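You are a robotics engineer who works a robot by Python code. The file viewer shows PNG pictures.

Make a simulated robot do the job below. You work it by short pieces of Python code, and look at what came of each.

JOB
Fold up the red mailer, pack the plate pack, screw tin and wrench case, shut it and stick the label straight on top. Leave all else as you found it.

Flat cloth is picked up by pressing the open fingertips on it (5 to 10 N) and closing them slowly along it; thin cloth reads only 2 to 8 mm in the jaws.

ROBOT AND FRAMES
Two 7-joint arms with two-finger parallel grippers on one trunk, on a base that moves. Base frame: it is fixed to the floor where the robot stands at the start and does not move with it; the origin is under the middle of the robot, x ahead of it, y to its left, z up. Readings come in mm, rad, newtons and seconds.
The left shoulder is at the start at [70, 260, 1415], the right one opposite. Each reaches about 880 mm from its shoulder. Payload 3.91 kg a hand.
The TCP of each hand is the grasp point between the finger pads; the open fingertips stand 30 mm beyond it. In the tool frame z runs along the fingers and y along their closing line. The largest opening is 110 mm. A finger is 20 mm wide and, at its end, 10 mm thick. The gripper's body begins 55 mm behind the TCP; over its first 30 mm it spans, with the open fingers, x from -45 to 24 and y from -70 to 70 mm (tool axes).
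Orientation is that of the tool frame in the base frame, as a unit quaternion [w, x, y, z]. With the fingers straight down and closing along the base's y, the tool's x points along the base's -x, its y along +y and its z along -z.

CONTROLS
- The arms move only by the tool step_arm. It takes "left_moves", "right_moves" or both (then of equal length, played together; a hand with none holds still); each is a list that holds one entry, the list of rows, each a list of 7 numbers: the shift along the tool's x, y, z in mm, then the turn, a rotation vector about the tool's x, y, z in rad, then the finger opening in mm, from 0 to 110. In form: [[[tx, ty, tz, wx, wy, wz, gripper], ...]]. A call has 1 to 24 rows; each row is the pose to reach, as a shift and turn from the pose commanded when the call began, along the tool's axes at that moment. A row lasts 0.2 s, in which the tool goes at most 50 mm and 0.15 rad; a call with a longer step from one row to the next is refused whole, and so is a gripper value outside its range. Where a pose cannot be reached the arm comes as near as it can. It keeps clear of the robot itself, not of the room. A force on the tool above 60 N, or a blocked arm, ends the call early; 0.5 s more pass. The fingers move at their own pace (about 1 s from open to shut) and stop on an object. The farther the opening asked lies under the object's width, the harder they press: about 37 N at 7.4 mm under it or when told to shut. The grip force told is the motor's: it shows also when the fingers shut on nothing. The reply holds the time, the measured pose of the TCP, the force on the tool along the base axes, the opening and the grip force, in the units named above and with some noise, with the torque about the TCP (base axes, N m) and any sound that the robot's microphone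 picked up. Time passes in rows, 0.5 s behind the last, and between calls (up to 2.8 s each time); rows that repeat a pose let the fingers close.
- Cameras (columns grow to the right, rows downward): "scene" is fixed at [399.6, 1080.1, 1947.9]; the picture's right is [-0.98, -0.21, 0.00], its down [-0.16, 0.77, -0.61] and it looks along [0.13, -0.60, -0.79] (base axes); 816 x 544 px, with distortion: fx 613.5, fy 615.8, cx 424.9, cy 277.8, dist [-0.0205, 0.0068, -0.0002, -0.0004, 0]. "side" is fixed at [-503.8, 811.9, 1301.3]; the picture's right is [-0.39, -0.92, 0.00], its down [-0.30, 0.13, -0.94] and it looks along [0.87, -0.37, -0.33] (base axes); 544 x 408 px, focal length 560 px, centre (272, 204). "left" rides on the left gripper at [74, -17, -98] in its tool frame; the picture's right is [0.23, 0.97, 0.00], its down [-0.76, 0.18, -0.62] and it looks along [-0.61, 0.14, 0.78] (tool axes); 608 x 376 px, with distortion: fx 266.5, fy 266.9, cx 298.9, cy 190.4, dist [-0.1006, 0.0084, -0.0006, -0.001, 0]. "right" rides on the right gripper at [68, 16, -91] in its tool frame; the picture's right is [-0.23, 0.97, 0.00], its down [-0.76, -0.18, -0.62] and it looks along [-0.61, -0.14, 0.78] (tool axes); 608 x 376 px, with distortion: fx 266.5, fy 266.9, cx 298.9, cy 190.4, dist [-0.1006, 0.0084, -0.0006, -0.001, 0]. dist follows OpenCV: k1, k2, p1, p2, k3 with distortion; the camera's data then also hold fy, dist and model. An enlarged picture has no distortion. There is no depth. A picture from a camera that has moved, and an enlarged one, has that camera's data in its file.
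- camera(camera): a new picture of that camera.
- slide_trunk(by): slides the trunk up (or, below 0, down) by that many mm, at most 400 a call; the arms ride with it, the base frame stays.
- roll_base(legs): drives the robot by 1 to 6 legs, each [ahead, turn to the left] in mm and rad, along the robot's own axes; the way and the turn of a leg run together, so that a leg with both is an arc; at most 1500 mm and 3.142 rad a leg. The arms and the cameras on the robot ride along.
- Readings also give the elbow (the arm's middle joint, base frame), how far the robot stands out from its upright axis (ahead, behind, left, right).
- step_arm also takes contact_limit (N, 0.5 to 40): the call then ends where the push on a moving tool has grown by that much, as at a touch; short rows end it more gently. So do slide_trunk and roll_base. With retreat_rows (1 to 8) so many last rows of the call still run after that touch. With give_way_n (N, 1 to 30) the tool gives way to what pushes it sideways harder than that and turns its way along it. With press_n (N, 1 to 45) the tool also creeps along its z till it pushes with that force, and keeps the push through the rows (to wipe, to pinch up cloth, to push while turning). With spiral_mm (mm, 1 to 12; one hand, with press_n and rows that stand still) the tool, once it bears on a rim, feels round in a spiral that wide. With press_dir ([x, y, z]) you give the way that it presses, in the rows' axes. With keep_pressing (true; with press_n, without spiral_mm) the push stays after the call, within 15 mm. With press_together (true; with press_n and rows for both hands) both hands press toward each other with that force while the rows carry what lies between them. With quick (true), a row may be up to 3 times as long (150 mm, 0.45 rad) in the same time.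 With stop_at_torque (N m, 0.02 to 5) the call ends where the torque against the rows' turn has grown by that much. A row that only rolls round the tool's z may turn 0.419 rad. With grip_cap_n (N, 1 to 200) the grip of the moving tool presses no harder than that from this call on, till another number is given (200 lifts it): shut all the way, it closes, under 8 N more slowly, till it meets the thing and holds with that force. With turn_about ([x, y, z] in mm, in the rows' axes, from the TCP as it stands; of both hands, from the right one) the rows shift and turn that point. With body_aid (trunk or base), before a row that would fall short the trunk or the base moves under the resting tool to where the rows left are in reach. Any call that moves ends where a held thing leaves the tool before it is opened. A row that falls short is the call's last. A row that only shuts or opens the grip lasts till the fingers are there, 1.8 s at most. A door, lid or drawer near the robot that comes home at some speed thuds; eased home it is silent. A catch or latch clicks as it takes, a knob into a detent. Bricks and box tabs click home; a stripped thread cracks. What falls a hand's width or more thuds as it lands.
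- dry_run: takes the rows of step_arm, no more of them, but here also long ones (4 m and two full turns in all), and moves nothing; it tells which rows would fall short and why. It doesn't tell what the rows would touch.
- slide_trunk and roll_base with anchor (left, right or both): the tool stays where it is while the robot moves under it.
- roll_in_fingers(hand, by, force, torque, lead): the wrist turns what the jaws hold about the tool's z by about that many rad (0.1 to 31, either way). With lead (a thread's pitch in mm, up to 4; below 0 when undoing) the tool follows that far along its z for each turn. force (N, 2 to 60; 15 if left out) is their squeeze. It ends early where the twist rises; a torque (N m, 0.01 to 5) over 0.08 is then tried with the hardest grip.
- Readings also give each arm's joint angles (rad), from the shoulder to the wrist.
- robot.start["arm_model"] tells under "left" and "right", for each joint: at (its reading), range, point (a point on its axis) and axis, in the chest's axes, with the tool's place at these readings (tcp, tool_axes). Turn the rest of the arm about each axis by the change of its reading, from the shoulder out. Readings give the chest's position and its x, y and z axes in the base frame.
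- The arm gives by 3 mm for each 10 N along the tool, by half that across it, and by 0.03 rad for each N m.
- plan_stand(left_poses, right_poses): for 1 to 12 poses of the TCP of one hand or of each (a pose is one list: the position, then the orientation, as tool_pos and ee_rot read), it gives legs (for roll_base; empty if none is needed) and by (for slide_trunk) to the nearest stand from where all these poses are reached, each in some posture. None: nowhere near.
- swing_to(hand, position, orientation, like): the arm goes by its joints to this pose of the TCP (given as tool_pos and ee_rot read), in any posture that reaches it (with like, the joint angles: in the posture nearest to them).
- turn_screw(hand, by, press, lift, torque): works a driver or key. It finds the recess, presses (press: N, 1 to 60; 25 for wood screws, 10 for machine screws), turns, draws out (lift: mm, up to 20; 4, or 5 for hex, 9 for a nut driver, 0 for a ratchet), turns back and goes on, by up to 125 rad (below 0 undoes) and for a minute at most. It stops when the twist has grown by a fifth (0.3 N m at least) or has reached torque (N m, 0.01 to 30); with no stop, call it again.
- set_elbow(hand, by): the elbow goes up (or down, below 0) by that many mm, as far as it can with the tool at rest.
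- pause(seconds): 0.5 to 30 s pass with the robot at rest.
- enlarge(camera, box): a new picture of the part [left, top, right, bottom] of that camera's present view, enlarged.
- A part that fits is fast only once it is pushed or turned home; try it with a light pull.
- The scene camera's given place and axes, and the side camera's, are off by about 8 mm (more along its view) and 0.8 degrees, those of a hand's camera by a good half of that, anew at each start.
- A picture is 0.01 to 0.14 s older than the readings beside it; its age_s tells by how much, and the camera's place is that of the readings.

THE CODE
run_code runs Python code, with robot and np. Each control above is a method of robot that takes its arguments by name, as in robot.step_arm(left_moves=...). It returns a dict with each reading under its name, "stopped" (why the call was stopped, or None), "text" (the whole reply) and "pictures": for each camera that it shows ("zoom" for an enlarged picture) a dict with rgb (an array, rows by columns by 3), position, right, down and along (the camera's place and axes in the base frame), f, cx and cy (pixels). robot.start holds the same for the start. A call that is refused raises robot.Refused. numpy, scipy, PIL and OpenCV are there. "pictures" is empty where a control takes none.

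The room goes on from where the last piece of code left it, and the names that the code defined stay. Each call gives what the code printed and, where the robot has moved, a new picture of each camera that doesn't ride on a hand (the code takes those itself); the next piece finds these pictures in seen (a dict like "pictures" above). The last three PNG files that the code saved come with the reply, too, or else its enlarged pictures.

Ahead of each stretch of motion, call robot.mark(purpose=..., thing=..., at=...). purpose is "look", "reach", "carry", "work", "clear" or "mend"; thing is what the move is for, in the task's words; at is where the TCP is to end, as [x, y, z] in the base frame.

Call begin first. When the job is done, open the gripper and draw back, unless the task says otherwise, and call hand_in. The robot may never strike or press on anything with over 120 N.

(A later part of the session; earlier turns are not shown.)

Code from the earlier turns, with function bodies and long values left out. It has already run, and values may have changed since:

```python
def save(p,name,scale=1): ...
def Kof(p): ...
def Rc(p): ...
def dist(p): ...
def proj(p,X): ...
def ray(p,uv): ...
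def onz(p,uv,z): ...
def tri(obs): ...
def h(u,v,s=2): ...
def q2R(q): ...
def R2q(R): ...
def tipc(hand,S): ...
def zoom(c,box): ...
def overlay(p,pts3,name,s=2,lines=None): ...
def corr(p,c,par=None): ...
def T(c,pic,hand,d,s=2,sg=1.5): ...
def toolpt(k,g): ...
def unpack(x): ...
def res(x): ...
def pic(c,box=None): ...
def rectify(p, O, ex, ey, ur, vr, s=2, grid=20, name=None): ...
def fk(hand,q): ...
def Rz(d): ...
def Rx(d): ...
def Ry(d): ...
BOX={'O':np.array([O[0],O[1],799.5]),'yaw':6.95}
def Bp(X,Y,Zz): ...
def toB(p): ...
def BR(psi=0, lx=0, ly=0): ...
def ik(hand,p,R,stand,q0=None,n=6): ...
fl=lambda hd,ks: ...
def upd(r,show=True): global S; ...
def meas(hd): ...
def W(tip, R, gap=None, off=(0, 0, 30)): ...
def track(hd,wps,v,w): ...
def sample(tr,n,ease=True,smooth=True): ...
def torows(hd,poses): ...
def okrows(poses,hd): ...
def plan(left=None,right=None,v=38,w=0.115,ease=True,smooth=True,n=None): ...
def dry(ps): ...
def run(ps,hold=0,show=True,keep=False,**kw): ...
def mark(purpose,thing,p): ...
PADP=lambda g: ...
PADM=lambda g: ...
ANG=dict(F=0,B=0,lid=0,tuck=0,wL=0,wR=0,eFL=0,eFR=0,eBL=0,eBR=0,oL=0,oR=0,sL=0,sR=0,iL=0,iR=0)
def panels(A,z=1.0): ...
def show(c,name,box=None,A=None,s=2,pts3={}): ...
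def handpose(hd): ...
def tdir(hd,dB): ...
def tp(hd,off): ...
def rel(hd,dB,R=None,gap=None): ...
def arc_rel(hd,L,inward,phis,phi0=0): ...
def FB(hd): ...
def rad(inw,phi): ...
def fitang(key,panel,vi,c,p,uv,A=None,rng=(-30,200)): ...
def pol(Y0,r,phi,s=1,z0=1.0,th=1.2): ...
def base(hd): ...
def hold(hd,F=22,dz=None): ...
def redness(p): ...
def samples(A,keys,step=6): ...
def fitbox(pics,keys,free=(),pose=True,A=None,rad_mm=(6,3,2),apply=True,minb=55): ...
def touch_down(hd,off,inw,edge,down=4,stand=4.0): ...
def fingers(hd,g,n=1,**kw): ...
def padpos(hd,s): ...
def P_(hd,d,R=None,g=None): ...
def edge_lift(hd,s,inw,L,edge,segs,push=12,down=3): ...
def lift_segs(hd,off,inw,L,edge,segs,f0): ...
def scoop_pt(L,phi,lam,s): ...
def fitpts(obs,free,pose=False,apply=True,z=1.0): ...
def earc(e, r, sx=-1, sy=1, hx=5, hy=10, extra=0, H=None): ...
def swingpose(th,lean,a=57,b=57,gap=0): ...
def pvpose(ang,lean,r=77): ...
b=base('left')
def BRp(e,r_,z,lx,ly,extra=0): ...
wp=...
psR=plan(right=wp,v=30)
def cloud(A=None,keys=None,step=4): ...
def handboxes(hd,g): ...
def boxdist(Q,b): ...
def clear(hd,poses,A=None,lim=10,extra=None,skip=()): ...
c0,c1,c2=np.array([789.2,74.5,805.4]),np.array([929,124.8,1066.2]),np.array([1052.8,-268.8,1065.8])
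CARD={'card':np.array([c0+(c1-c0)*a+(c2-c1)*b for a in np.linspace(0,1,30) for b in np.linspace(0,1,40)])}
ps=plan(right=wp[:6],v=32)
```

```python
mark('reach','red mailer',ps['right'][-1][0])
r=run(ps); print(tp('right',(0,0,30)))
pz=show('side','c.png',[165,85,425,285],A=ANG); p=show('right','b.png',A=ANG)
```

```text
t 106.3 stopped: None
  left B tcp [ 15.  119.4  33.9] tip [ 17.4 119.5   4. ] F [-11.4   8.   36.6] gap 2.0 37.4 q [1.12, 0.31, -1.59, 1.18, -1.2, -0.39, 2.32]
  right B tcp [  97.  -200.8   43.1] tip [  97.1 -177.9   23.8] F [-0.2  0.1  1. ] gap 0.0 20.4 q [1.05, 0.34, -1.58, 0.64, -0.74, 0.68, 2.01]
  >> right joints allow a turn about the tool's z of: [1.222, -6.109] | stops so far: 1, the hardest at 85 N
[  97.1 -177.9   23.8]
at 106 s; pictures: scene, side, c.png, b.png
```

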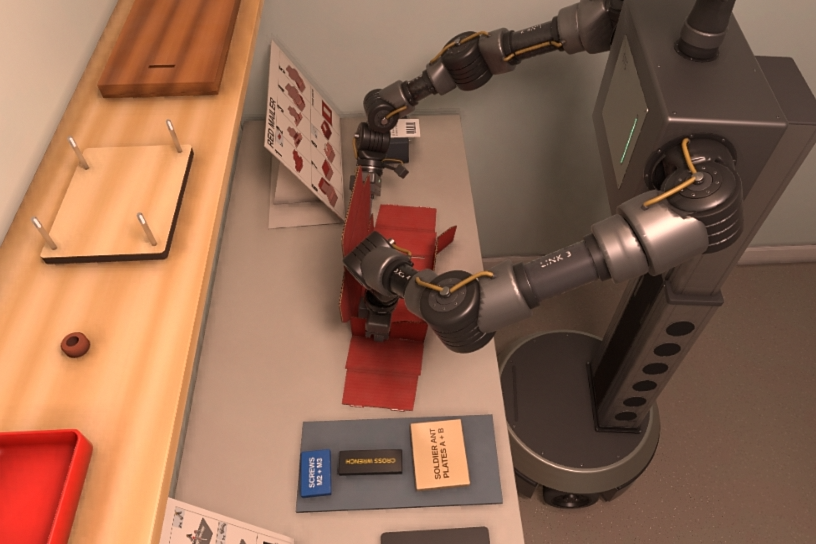

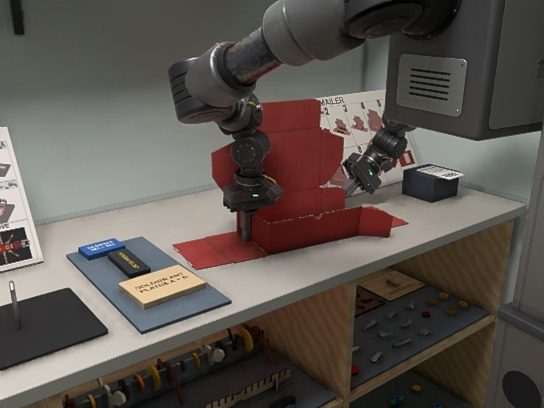

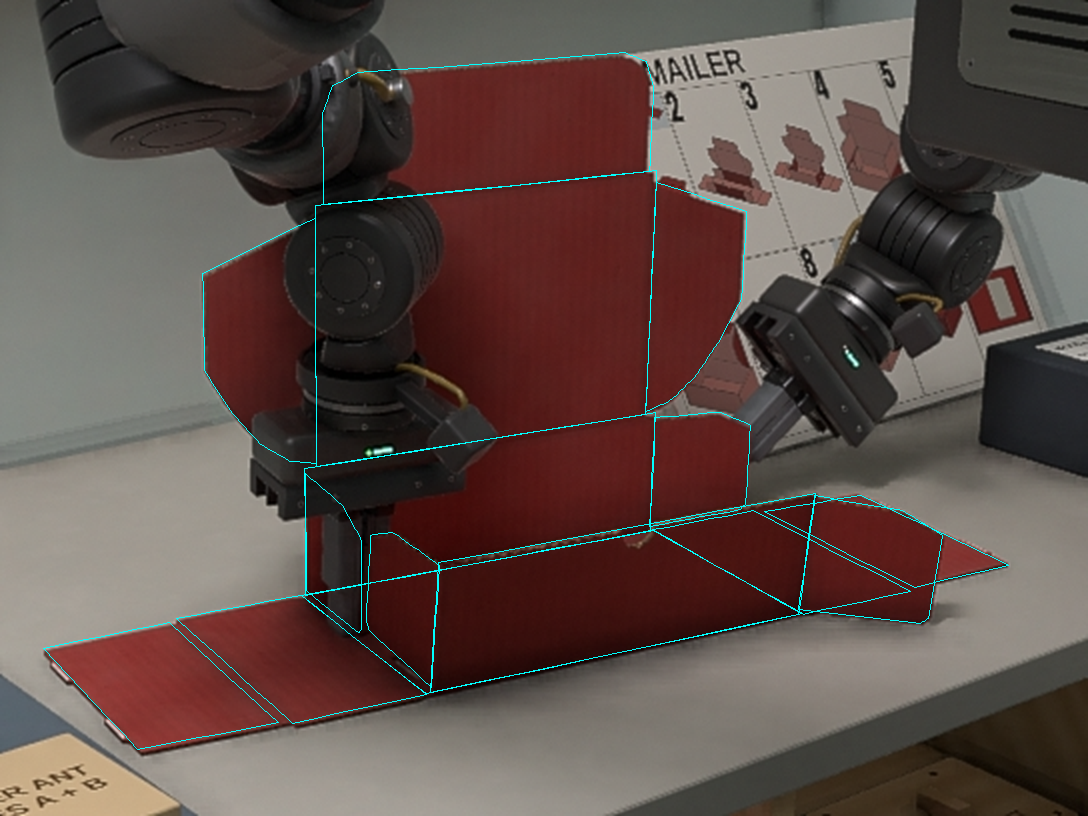

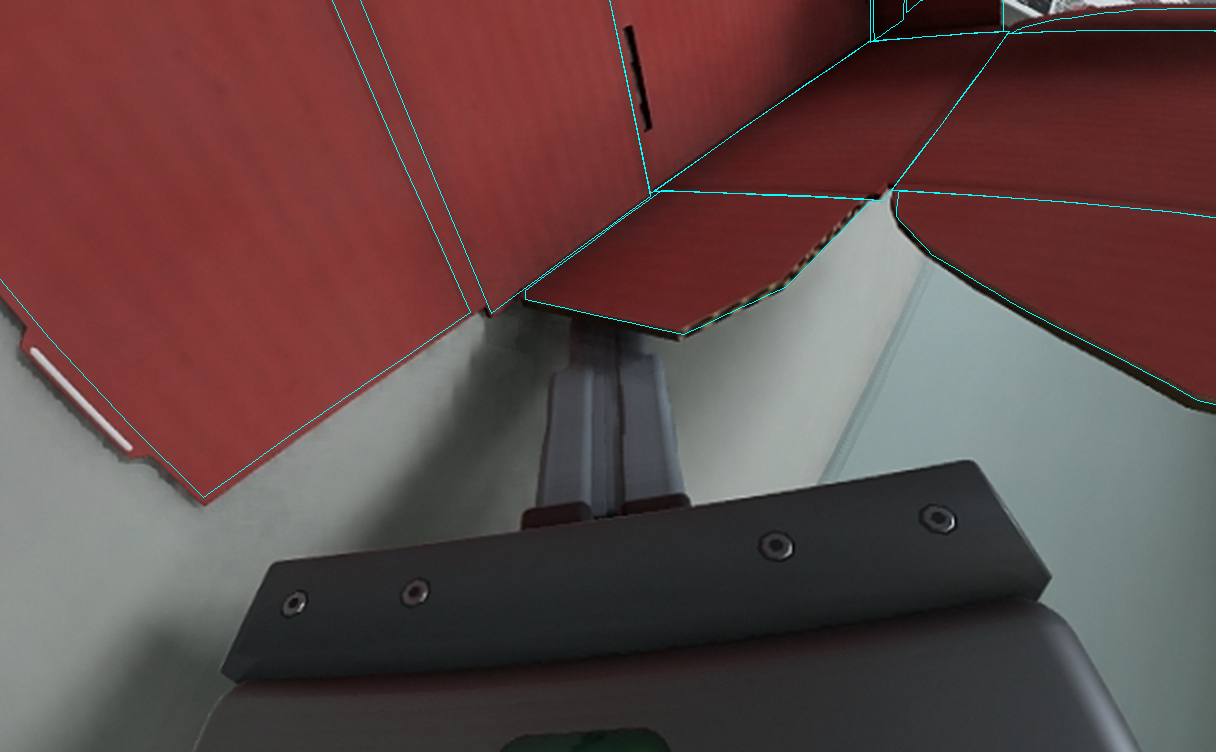

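```python
wp=[BRp(8,52,28,0,-50),BRp(35,52,30,0,-46),BRp(62,52,30,-4,-38),BRp(92,52,30,-11,-25),BRp(125,52,31,-17,-10),BRp(150,50,32,-21,-2),BRp(165,50,32,-22,0)]
ps=plan(right=wp,v=16,w=0.1); clear('right',ps['right'],skip=[('fing','eBR')])
mark('work','red mailer',ps['right'][-1][0])
r=run(ps,keep=True); print(tp('right',(0,0,30)))
p=show('right','b.png',A=dict(ANG,eBR=165))
if not r['stopped'] and np.linalg.norm(FB('right'))<5:
    ps=plan(right=[rel('right',(9,1,0))],v=2.2,ease=False)
    r=run(ps,contact_limit=4); print(tp('right',(0,0,30)))
pz=show('side','c.png',[205,145,405,295]); p=show('right','b.png',A=dict(ANG,eBR=172))
```

```text
right near: nothing
t 109.3 stopped: None
  left B tcp [ 14.9 120.9  33.1] tip [ 17.3 121.    3.2] F [-12.4   4.9  35.5] gap 2.0 36.9 q [1.13, 0.31, -1.58, 1.18, -1.2, -0.38, 2.32]
  right B tcp [ 39.5 -75.8  58.9] tip [ 50.7 -75.7  31.1] F [-0.1 -0.3  0.3] gap 0.0 19.7 q [1.12, 0.06, -1.61, 1.21, -1.14, -0.74, 2.63]
  >> right joints allow a turn about the tool's z of: [2.967, -6.283] | stops so far: 1, the hardest at 85 N
[ 50.7 -75.7  31.1]
t 111.8 stopped: stopped in row 5 (right hand): the force on the tool changed by as much as was asked; the commanded pose now lies on the row's line, as far along as the tool got
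  left B tcp [ 15.3 120.6  33.1] tip [ 17.7 120.6   3.2] F [-8.3  4.6 35.8] gap 2.0 37.4 q [1.13, 0.31, -1.58, 1.18, -1.2, -0.38, 2.32]
  right B tcp [ 47.9 -74.9  60.5] tip [ 59.2 -74.8  32.7] F [-1.   0.2  0.2] gap 0.0 20.0 q [1.13, 0.05, -1.6, 1.17, -1.12, -0.72, 2.59]
  >> right joints allow a turn about the tool's z of: [2.967, -6.109] | stops so far: 1, the hardest at 85 N | stopped in row 5 (right hand): the force on the tool changed by as much as was asked; the commanded pose now lies on the row's line, as far along as the tool got
[ 59.2 -74.8  32.7]
at 112 s; pictures: scene, side, c.png, b.png
```

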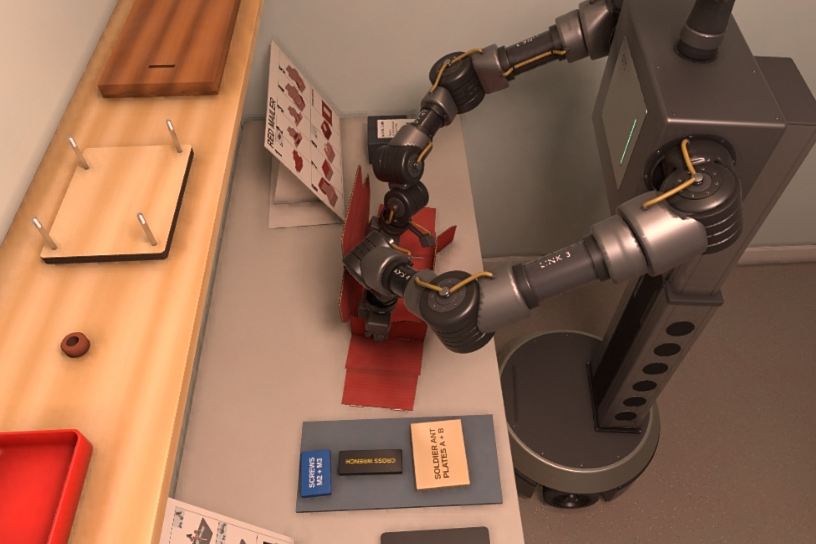

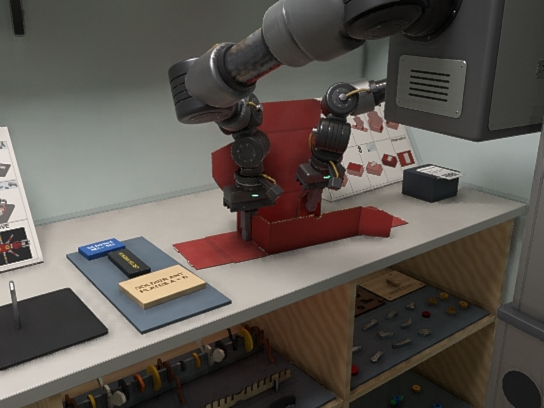

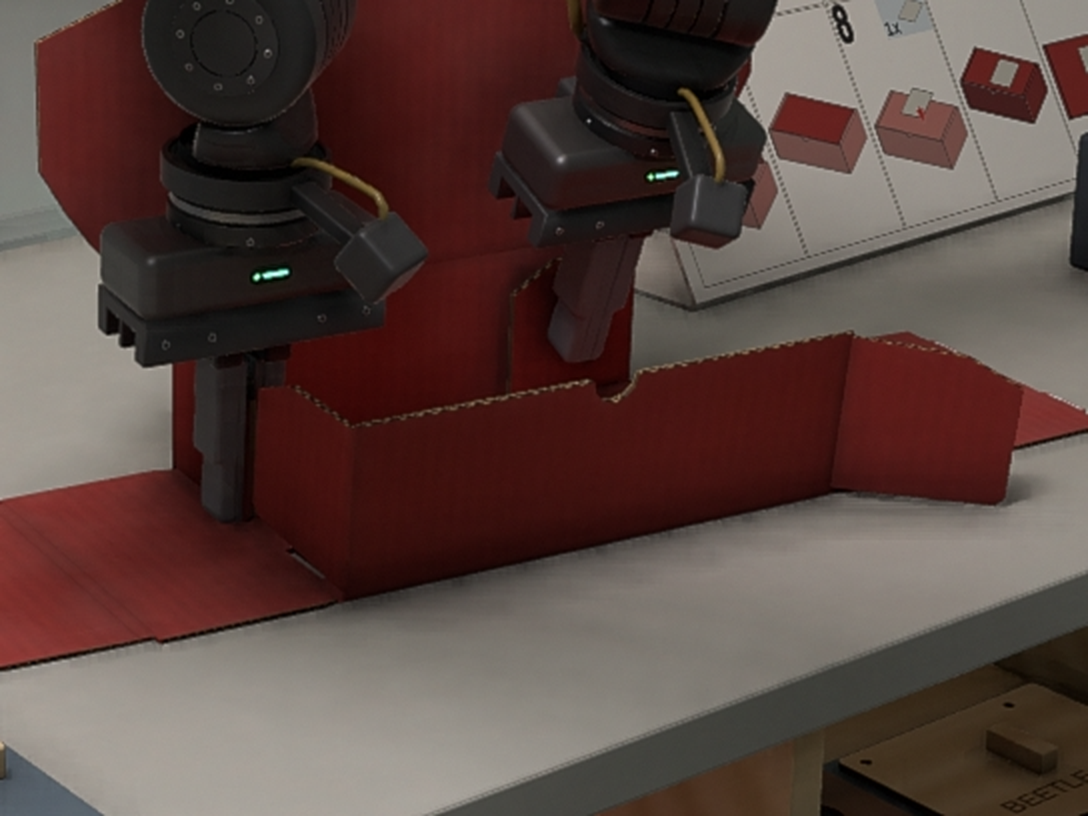

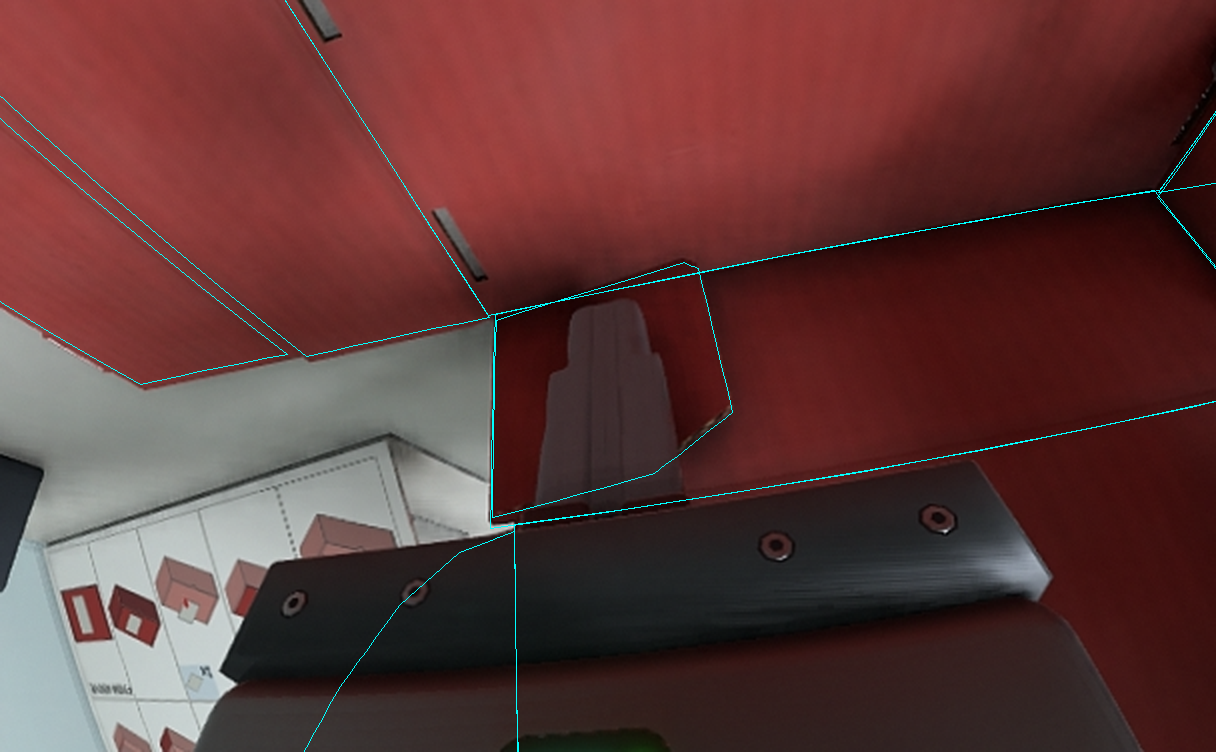

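```python
def FRp(e,r_,z=14,extra=0): return W((*earc(e,r_,-1,-1,10,12,extra),z),BR(),0)
wp=[BRp(150,50,34,-20,-2),BRp(118,52,45,-16,-4),BRp(92,54,70,-12,-4,4),W((-25,-146,98),BR(0,-6,0),0),W((-100,-146,100),BR(),0),W((-132,-143,78),BR(),0),FRp(-36,46,30,14),FRp(-36,46,15,9)]
ps=plan(right=wp,v=34); clear('right',ps['right'],A=dict(ANG,eBR=88),skip=[('fing','eBR')],lim=12); d=dry(ps)
if 'every' in d['text']:
    mark('reach','red mailer',ps['right'][-1][0])
    r=run(ps,keep=True,show=False); print(tp('right',(0,0,30)),FB('right'),r['stopped'])
    p=show('right','a.png',A=dict(ANG,eBR=88))
    if not r['stopped'] and np.linalg.norm(FB('right'))<2.5:
        ps=plan(right=[FRp(e,46) for e in(-15,15,45,75,105,135,160)]+[W((-64,-76,14),BR(),0)],v=18)
        mark('work','red mailer',ps['right'][-1][0])
        r=run(ps,keep=True); print(tp('right',(0,0,30)))
pz=show('side','c.png',[205,145,405,295]); p=show('right','b.png')
```

```text
right near: fing-eFR 3@9
dry(10 rows): right hand would fall short: row 6, 7, 8, 9, 10 (row 6: joint 5, 7 at its end (1 is at the shoulder); short by 37.0 mm and 0.052 rad; another posture of the arm reaches the last pose; with body_aid the robot looks for a place from which the rows are in reach)
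at 112 s; pictures: scene, side, c.png, b.png
```

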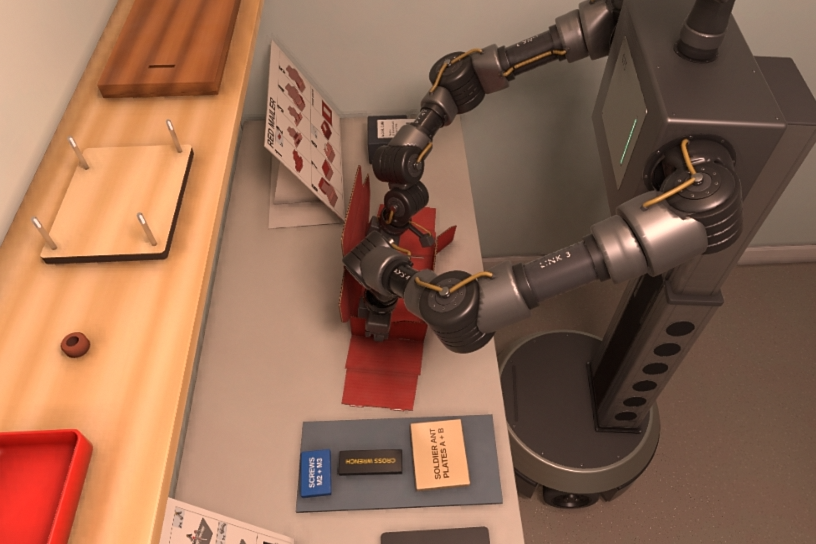

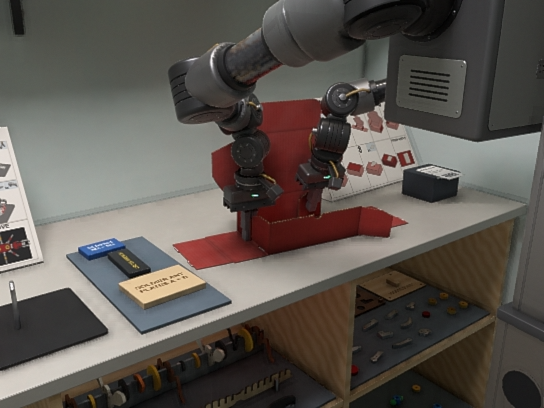

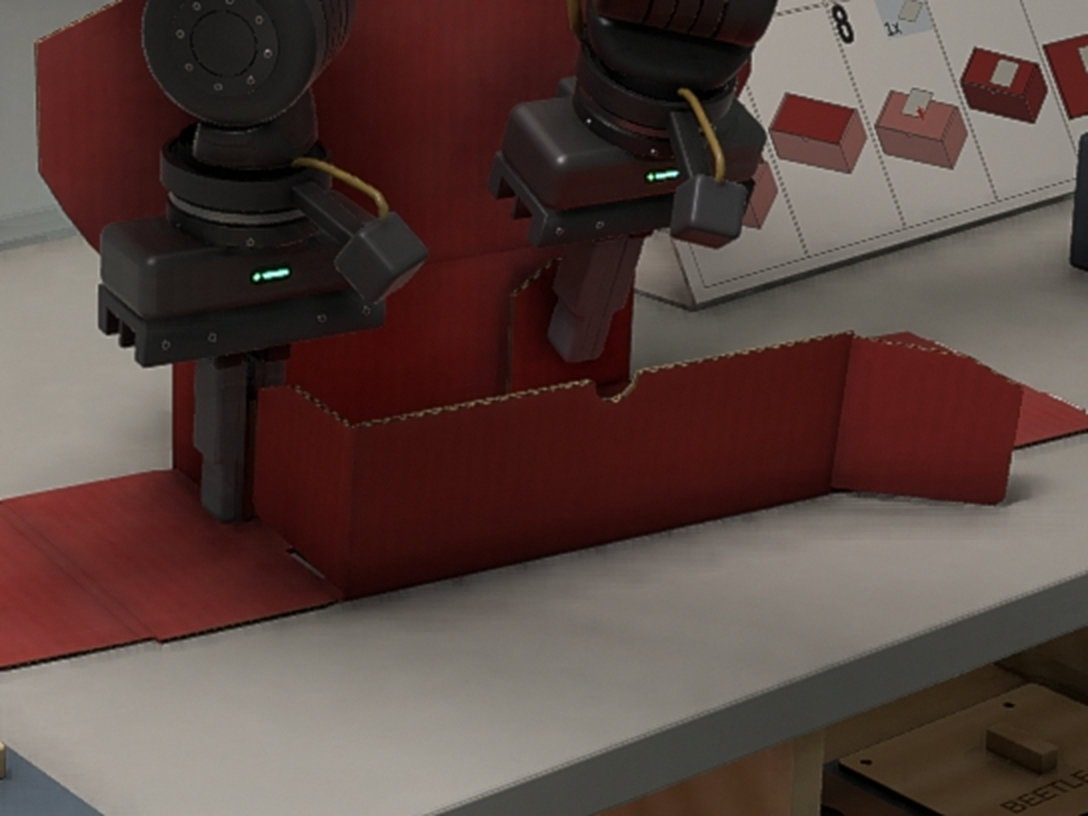

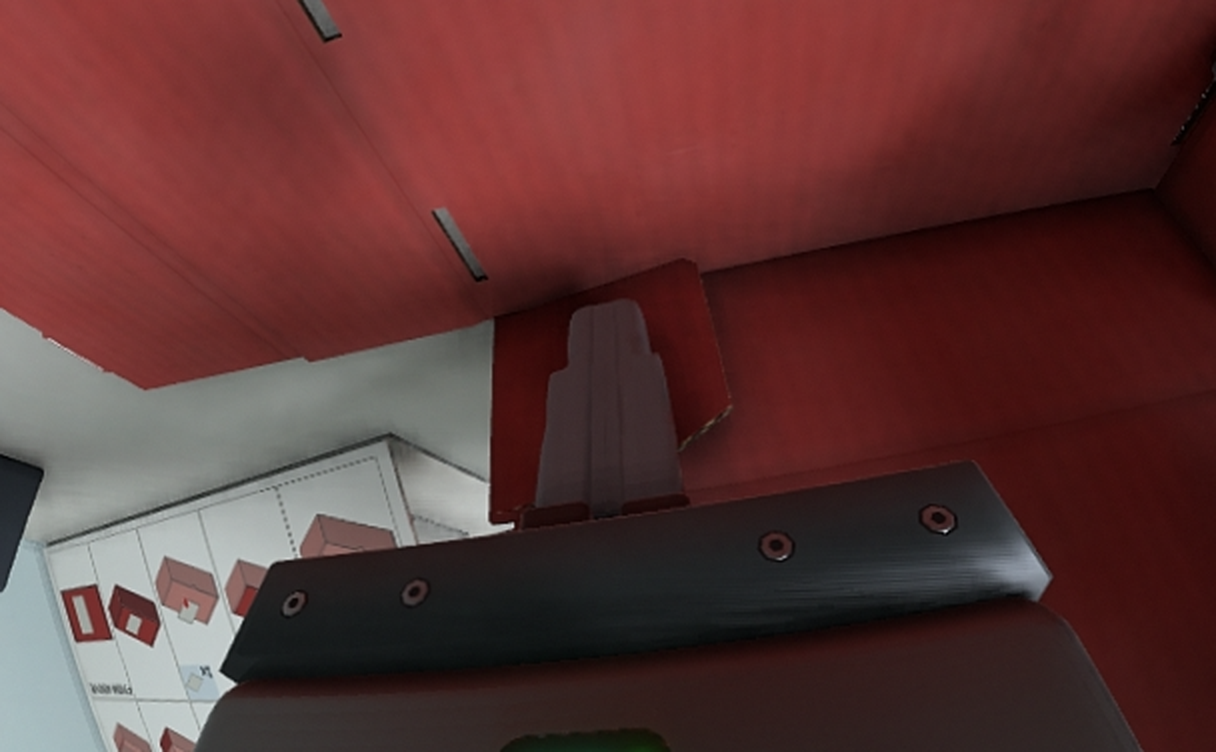

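```python
def FRp(e,r_,z=14,extra=0,psi=90): return W((*earc(e,r_,-1,-1,11,10,extra),z),BR(psi),0)
for psi in(45,):
    Rv=BR(psi)
    wp=[BRp(150,50,34,-20,-2),BRp(118,52,45,-16,-4),W((*earc(92,54,1,-1,10,11,4),70),BR(8,-12,-4),0),W((-25,-146,98),BR(psi*.55,-6,0),0),W((-100,-144,100),Rv,0),W((-138,-139,78),Rv,0),FRp(-36,46,30,20,psi),FRp(-36,46,15,13,psi)]
    ps=plan(right=wp,v=34); clear('right',ps['right'],A=dict(ANG,eBR=88),skip=[('fing','eBR')],lim=12); d=dry(ps)
for X in(0,20):
  for lx in(0,-8):
    print(X,lx,end=' '); dry({'right':[W((X,-140,90),BR(0,lx),0),W((X,-230,60),BR(0,lx),0),W((X,-230,0),BR(0,lx),0),W((X,-207,45),BR(0,lx),0),W((X,-160,115),BR(0,lx),0),W((X,-121,125),BR(0,lx),0),W((X,-160,165),BR(0,lx),0),W((X,-90,110),BR(0,lx),0),W((X,-110,20),BR(0,lx),0)]})
```

```text
right near: fing-eFR 6@11
dry(12 rows): every row is in reach
0 0 dry(9 rows): every row is in reach
0 -8 dry(9 rows): every row is in reach
20 0 dry(9 rows): every row is in reach
20 -8 dry(9 rows): every row is in reach
at 112 s; pictures: scene, side
```

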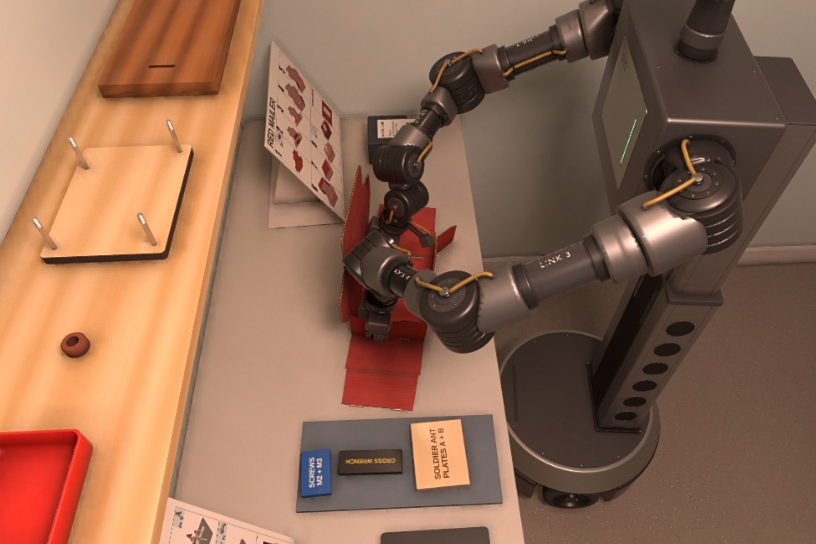

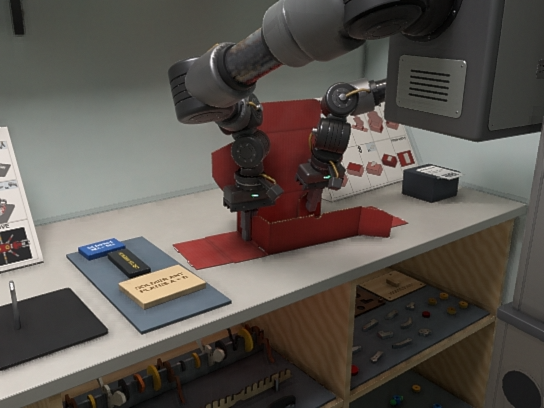

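```python
mark('reach','red mailer',ps['right'][-1][0])
r=run(ps,keep=True,show=False); print(tp('right',(0,0,30)),FB('right'),r['stopped'])
p=show('right','a.png',A=dict(ANG,eBR=88))
if not r['stopped'] and np.linalg.norm(FB('right'))<2.5:
    ps=plan(right=[FRp(e,46,14,1,45) for e in(-15,15,45,75,105,135,158)]+[W((-61,-74,14),BR(45),0)],v=18)
    mark('work','red mailer',ps['right'][-1][0])
    r=run(ps,keep=True); print(tp('right',(0,0,30)))
pz=show('side','c.png',[205,145,405,295]); p=show('right','b.png')
```

```text
[-126.5 -139.8   14.3] [ 0.6 -0.5  0.1] None
t 118.5 stopped: None
  left B tcp [ 15.3 118.4  32.4] tip [ 17.7 118.4   2.5] F [-9.1  3.8 36.3] gap 2.0 36.9 q [1.12, 0.31, -1.58, 1.18, -1.2, -0.38, 2.32]
  right B tcp [-60.1 -73.6  45.5] tip [-60.2 -73.6  15.5] F [0.4 0.8 0.3] gap 0.0 20.9 q [1.29, -0.01, -1.98, 1.33, -1.12, -0.18, 2.21]
  >> right joints allow a turn about the tool's z of: [1.047, -5.585] | stops so far: 1, the hardest at 85 N
[-60.2 -73.6  15.5]
at 118 s; pictures: scene, side, a.png, c.png, b.png
```

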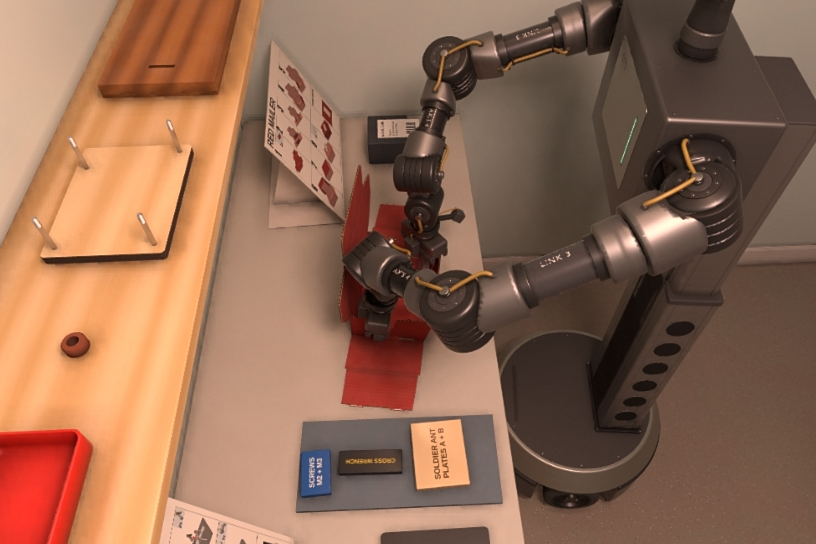

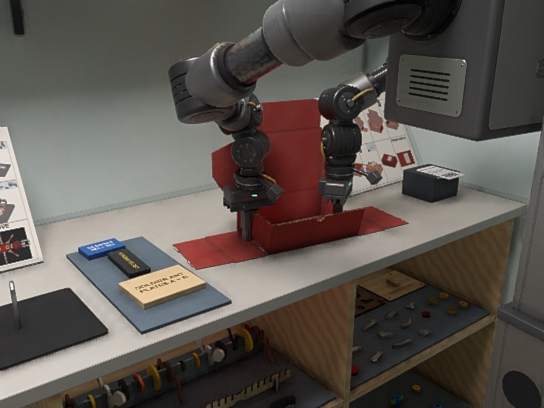

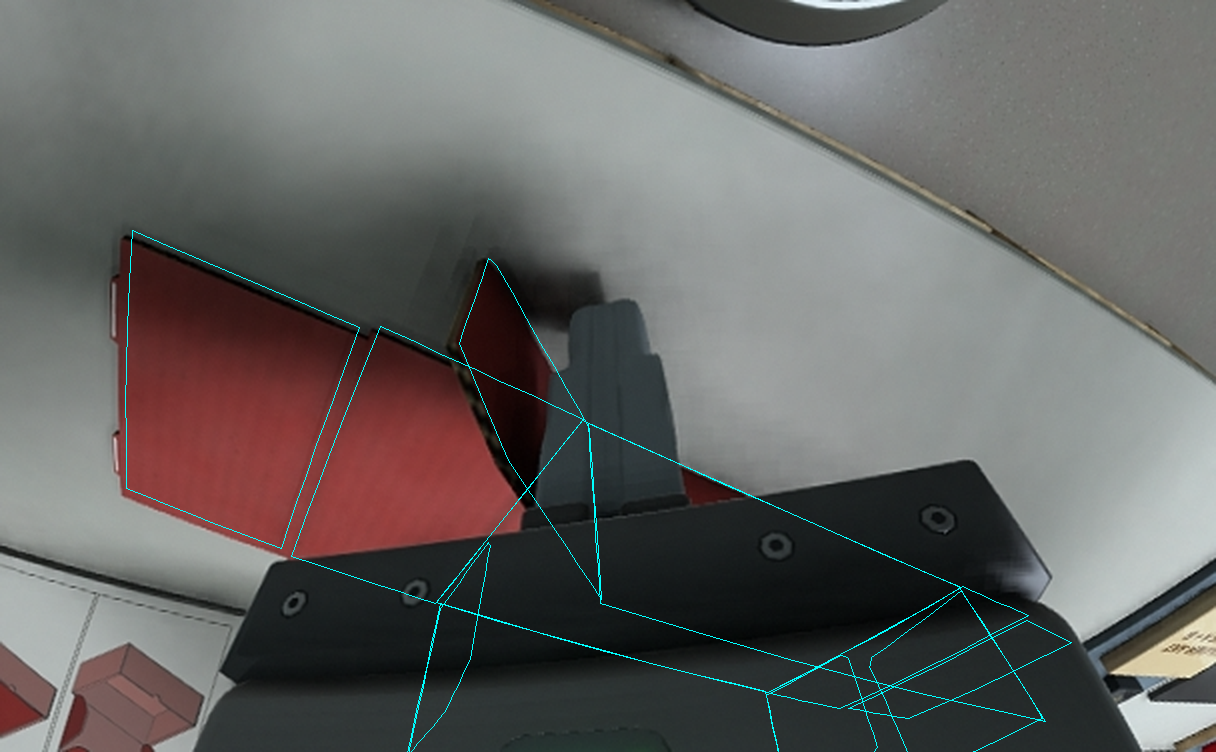

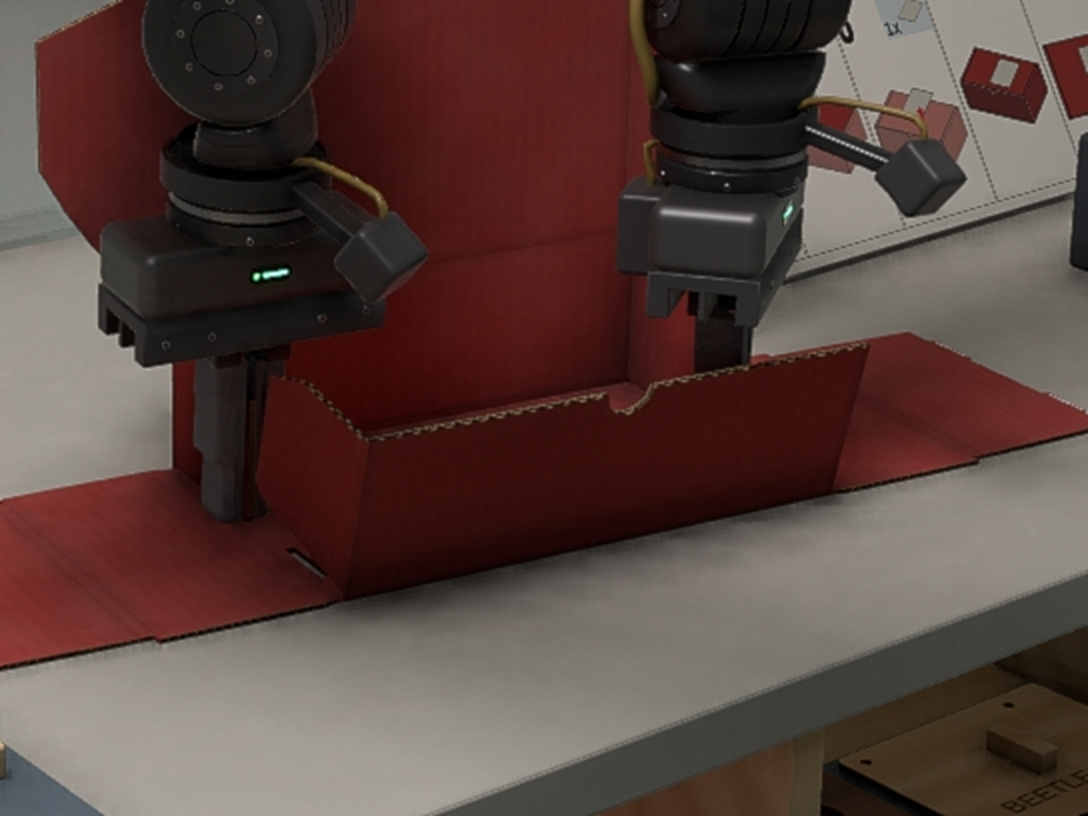

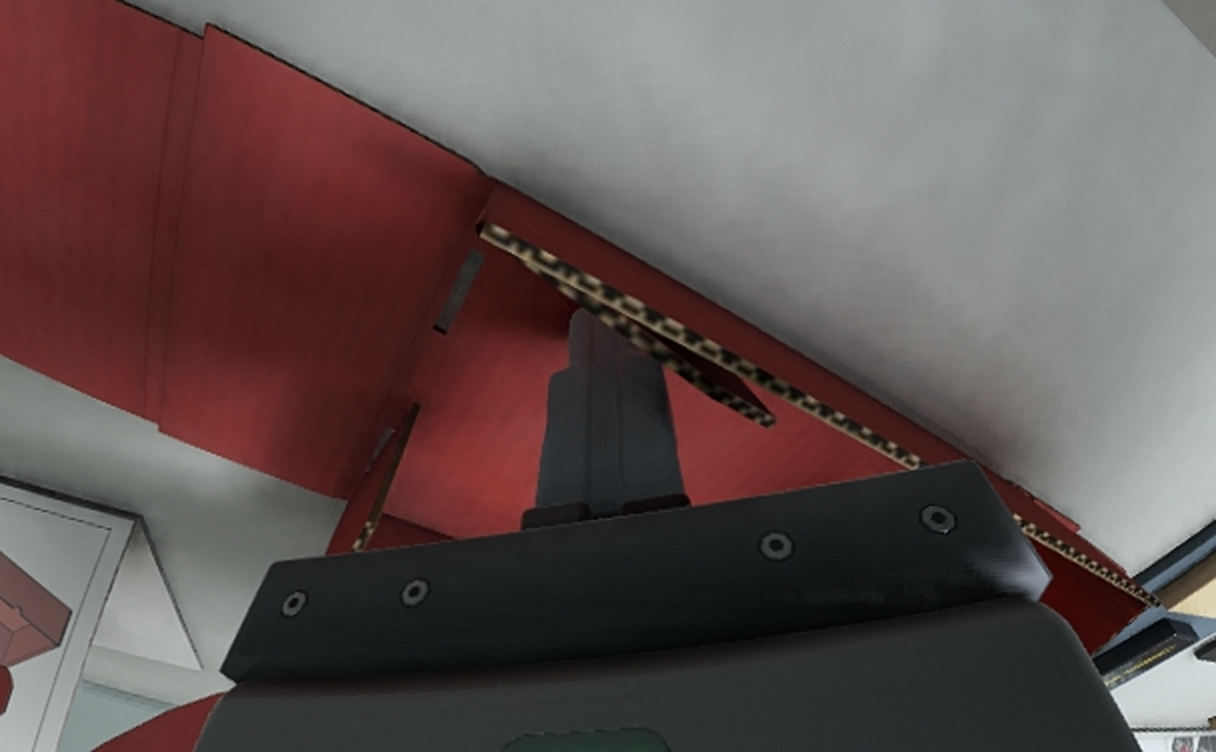

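```python
ANG.update(F=73,eFR=168,eBR=92)
fitpts([(pz,'F',2,h(366,440)),(pz,'F',1,h(869,345)),(p,'F',1,h(483,228)),(pz,'eFL',3,h(272,378)),(p,'eFR',3,h(772,421)),(p,'eBR',2,h(416,404))],['F','eFL','eFR','eBR'])
overlay(p,{},'b.png',2,list(panels(ANG).values()));  show('left','a.png',A=ANG)
```

```text
{'F': 75.1, 'eFL': 88.7, 'eFR': 171.0, 'eBR': 95.0}  res mm [-1.4 -0.7 -0.8 -0.6  0.9 -1.3 -0.2 -1.8  1.1  1.1  0.2 -0.5]
at 118 s; pictures: b.png, a.png
```

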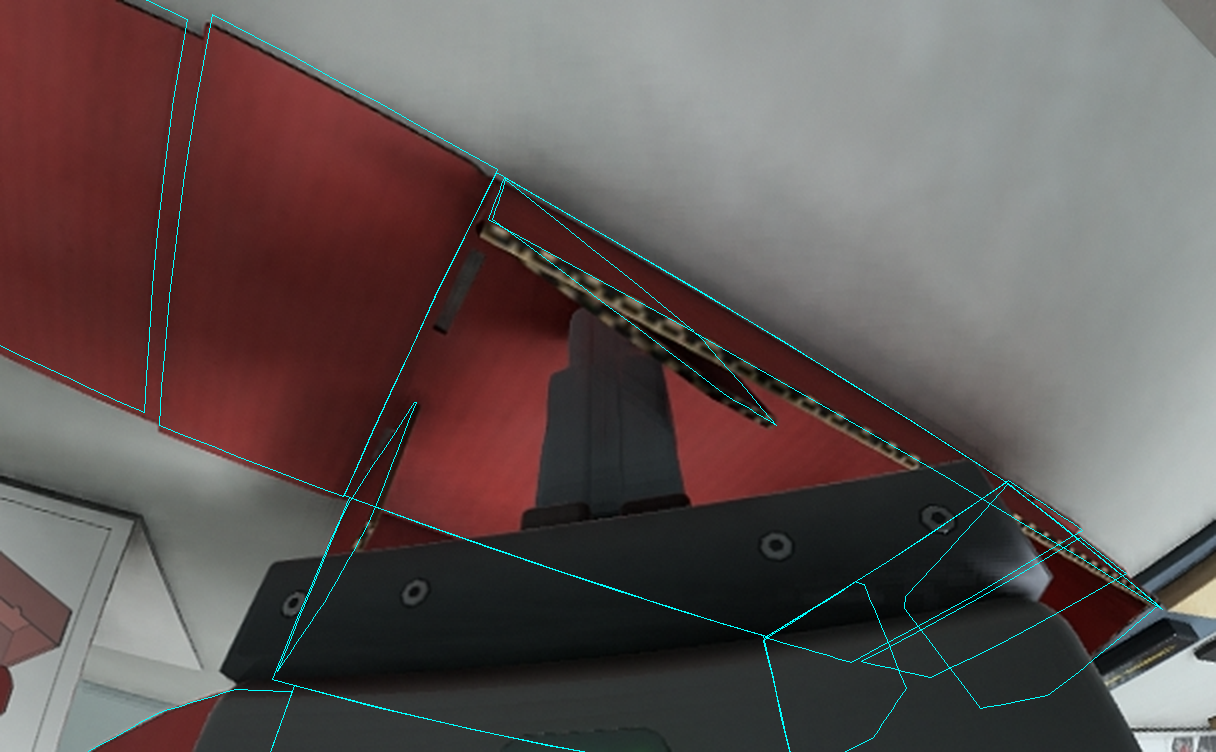

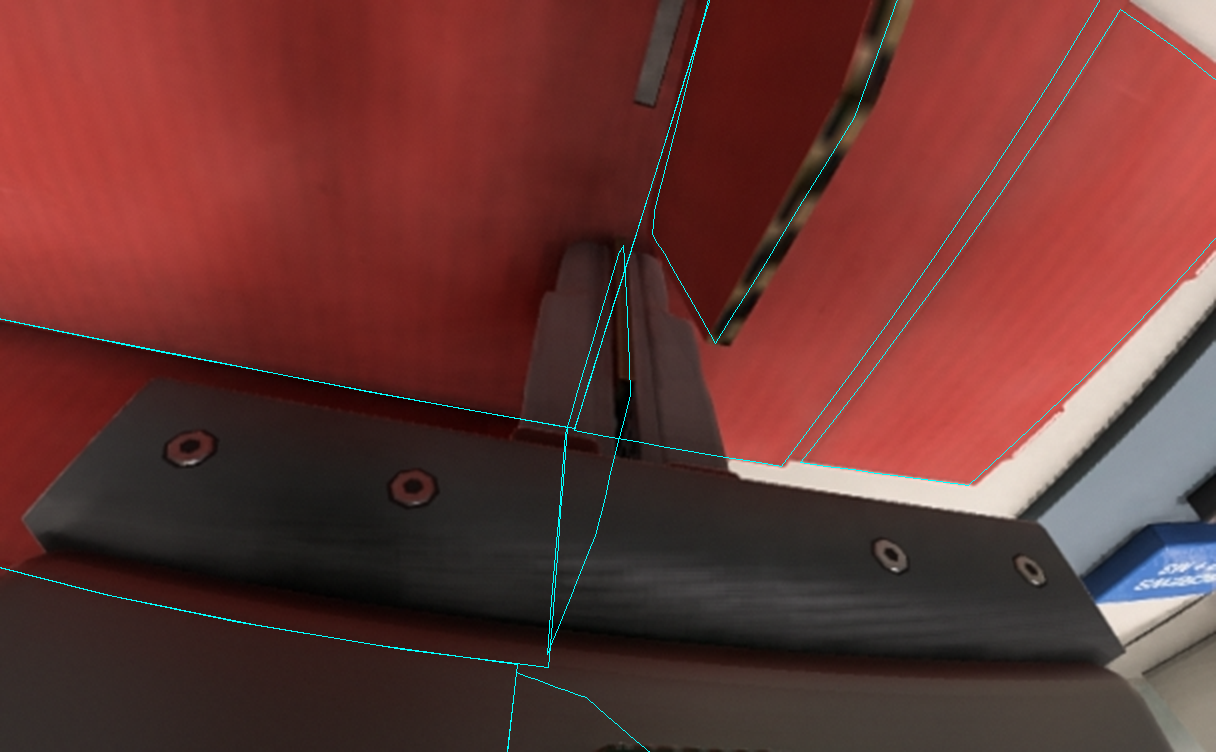

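```python
RE=BR(0,0,-2.0); o=PADM(110)
wp=[FRp(145,46,15,1,45),FRp(115,46,18,1,45),W((-30,-142,24),BR(40),0),W((-14,-185,26),BR(22),0),W((0,-220,18),BR(6,0,-1.5),110),W((10,-289,6),RE,110,o)]
ps=plan(right=wp,v=28); ANG.update(eFR=88); clear('right',ps['right'],skip=[('fing','eFR')],lim=8); d=dry(ps)
if 'every' in d['text']:
    mark('reach','red mailer',ps['right'][-1][0])
    r=run(ps,hold=2); print(tp('right',o))
pz=show('side','c.png',[245,165,425,295],A=ANG); p=show('right','b.png',A=ANG)
fitbox([p],['oR','iR'],apply=False); fitbox([pic('scene',[215,190,485,420])],['oR','iR','oL','iL'],apply=False)
```

```text
right near: fing-bench 6@8, fing-iR 8@8
dry(9 rows): every row is in reach
t 120.8 stopped: None
  left B tcp [ 15.4 118.3  32.4] tip [ 17.8 118.3   2.5] F [-8.1  4.5 36.6] gap 2.0 37.0 q [1.12, 0.31, -1.58, 1.18, -1.2, -0.38, 2.32]
  right B tcp [  10.4 -235.7   36.7] tip [  10.3 -234.7    6.7] F [ 0.2  0.3 -0.4] gap 109.9 0.0 q [1.26, 0.36, -1.87, 1.32, -1.08, -0.16, 2.59]
  >> right joints allow a turn about the tool's z of: [0.524, -5.934] | stops so far: 1, the hardest at 85 N
[  10.2 -289.7    4.8]
fit dX -0.1 dY -1.0 dyaw 0.46 {} n [31] mad 0.13
fit dX 0.2 dY 0.5 dyaw 0.43 {} n [112] mad 0.23
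at 121 s; pictures: scene, side, c.png, b.png
```

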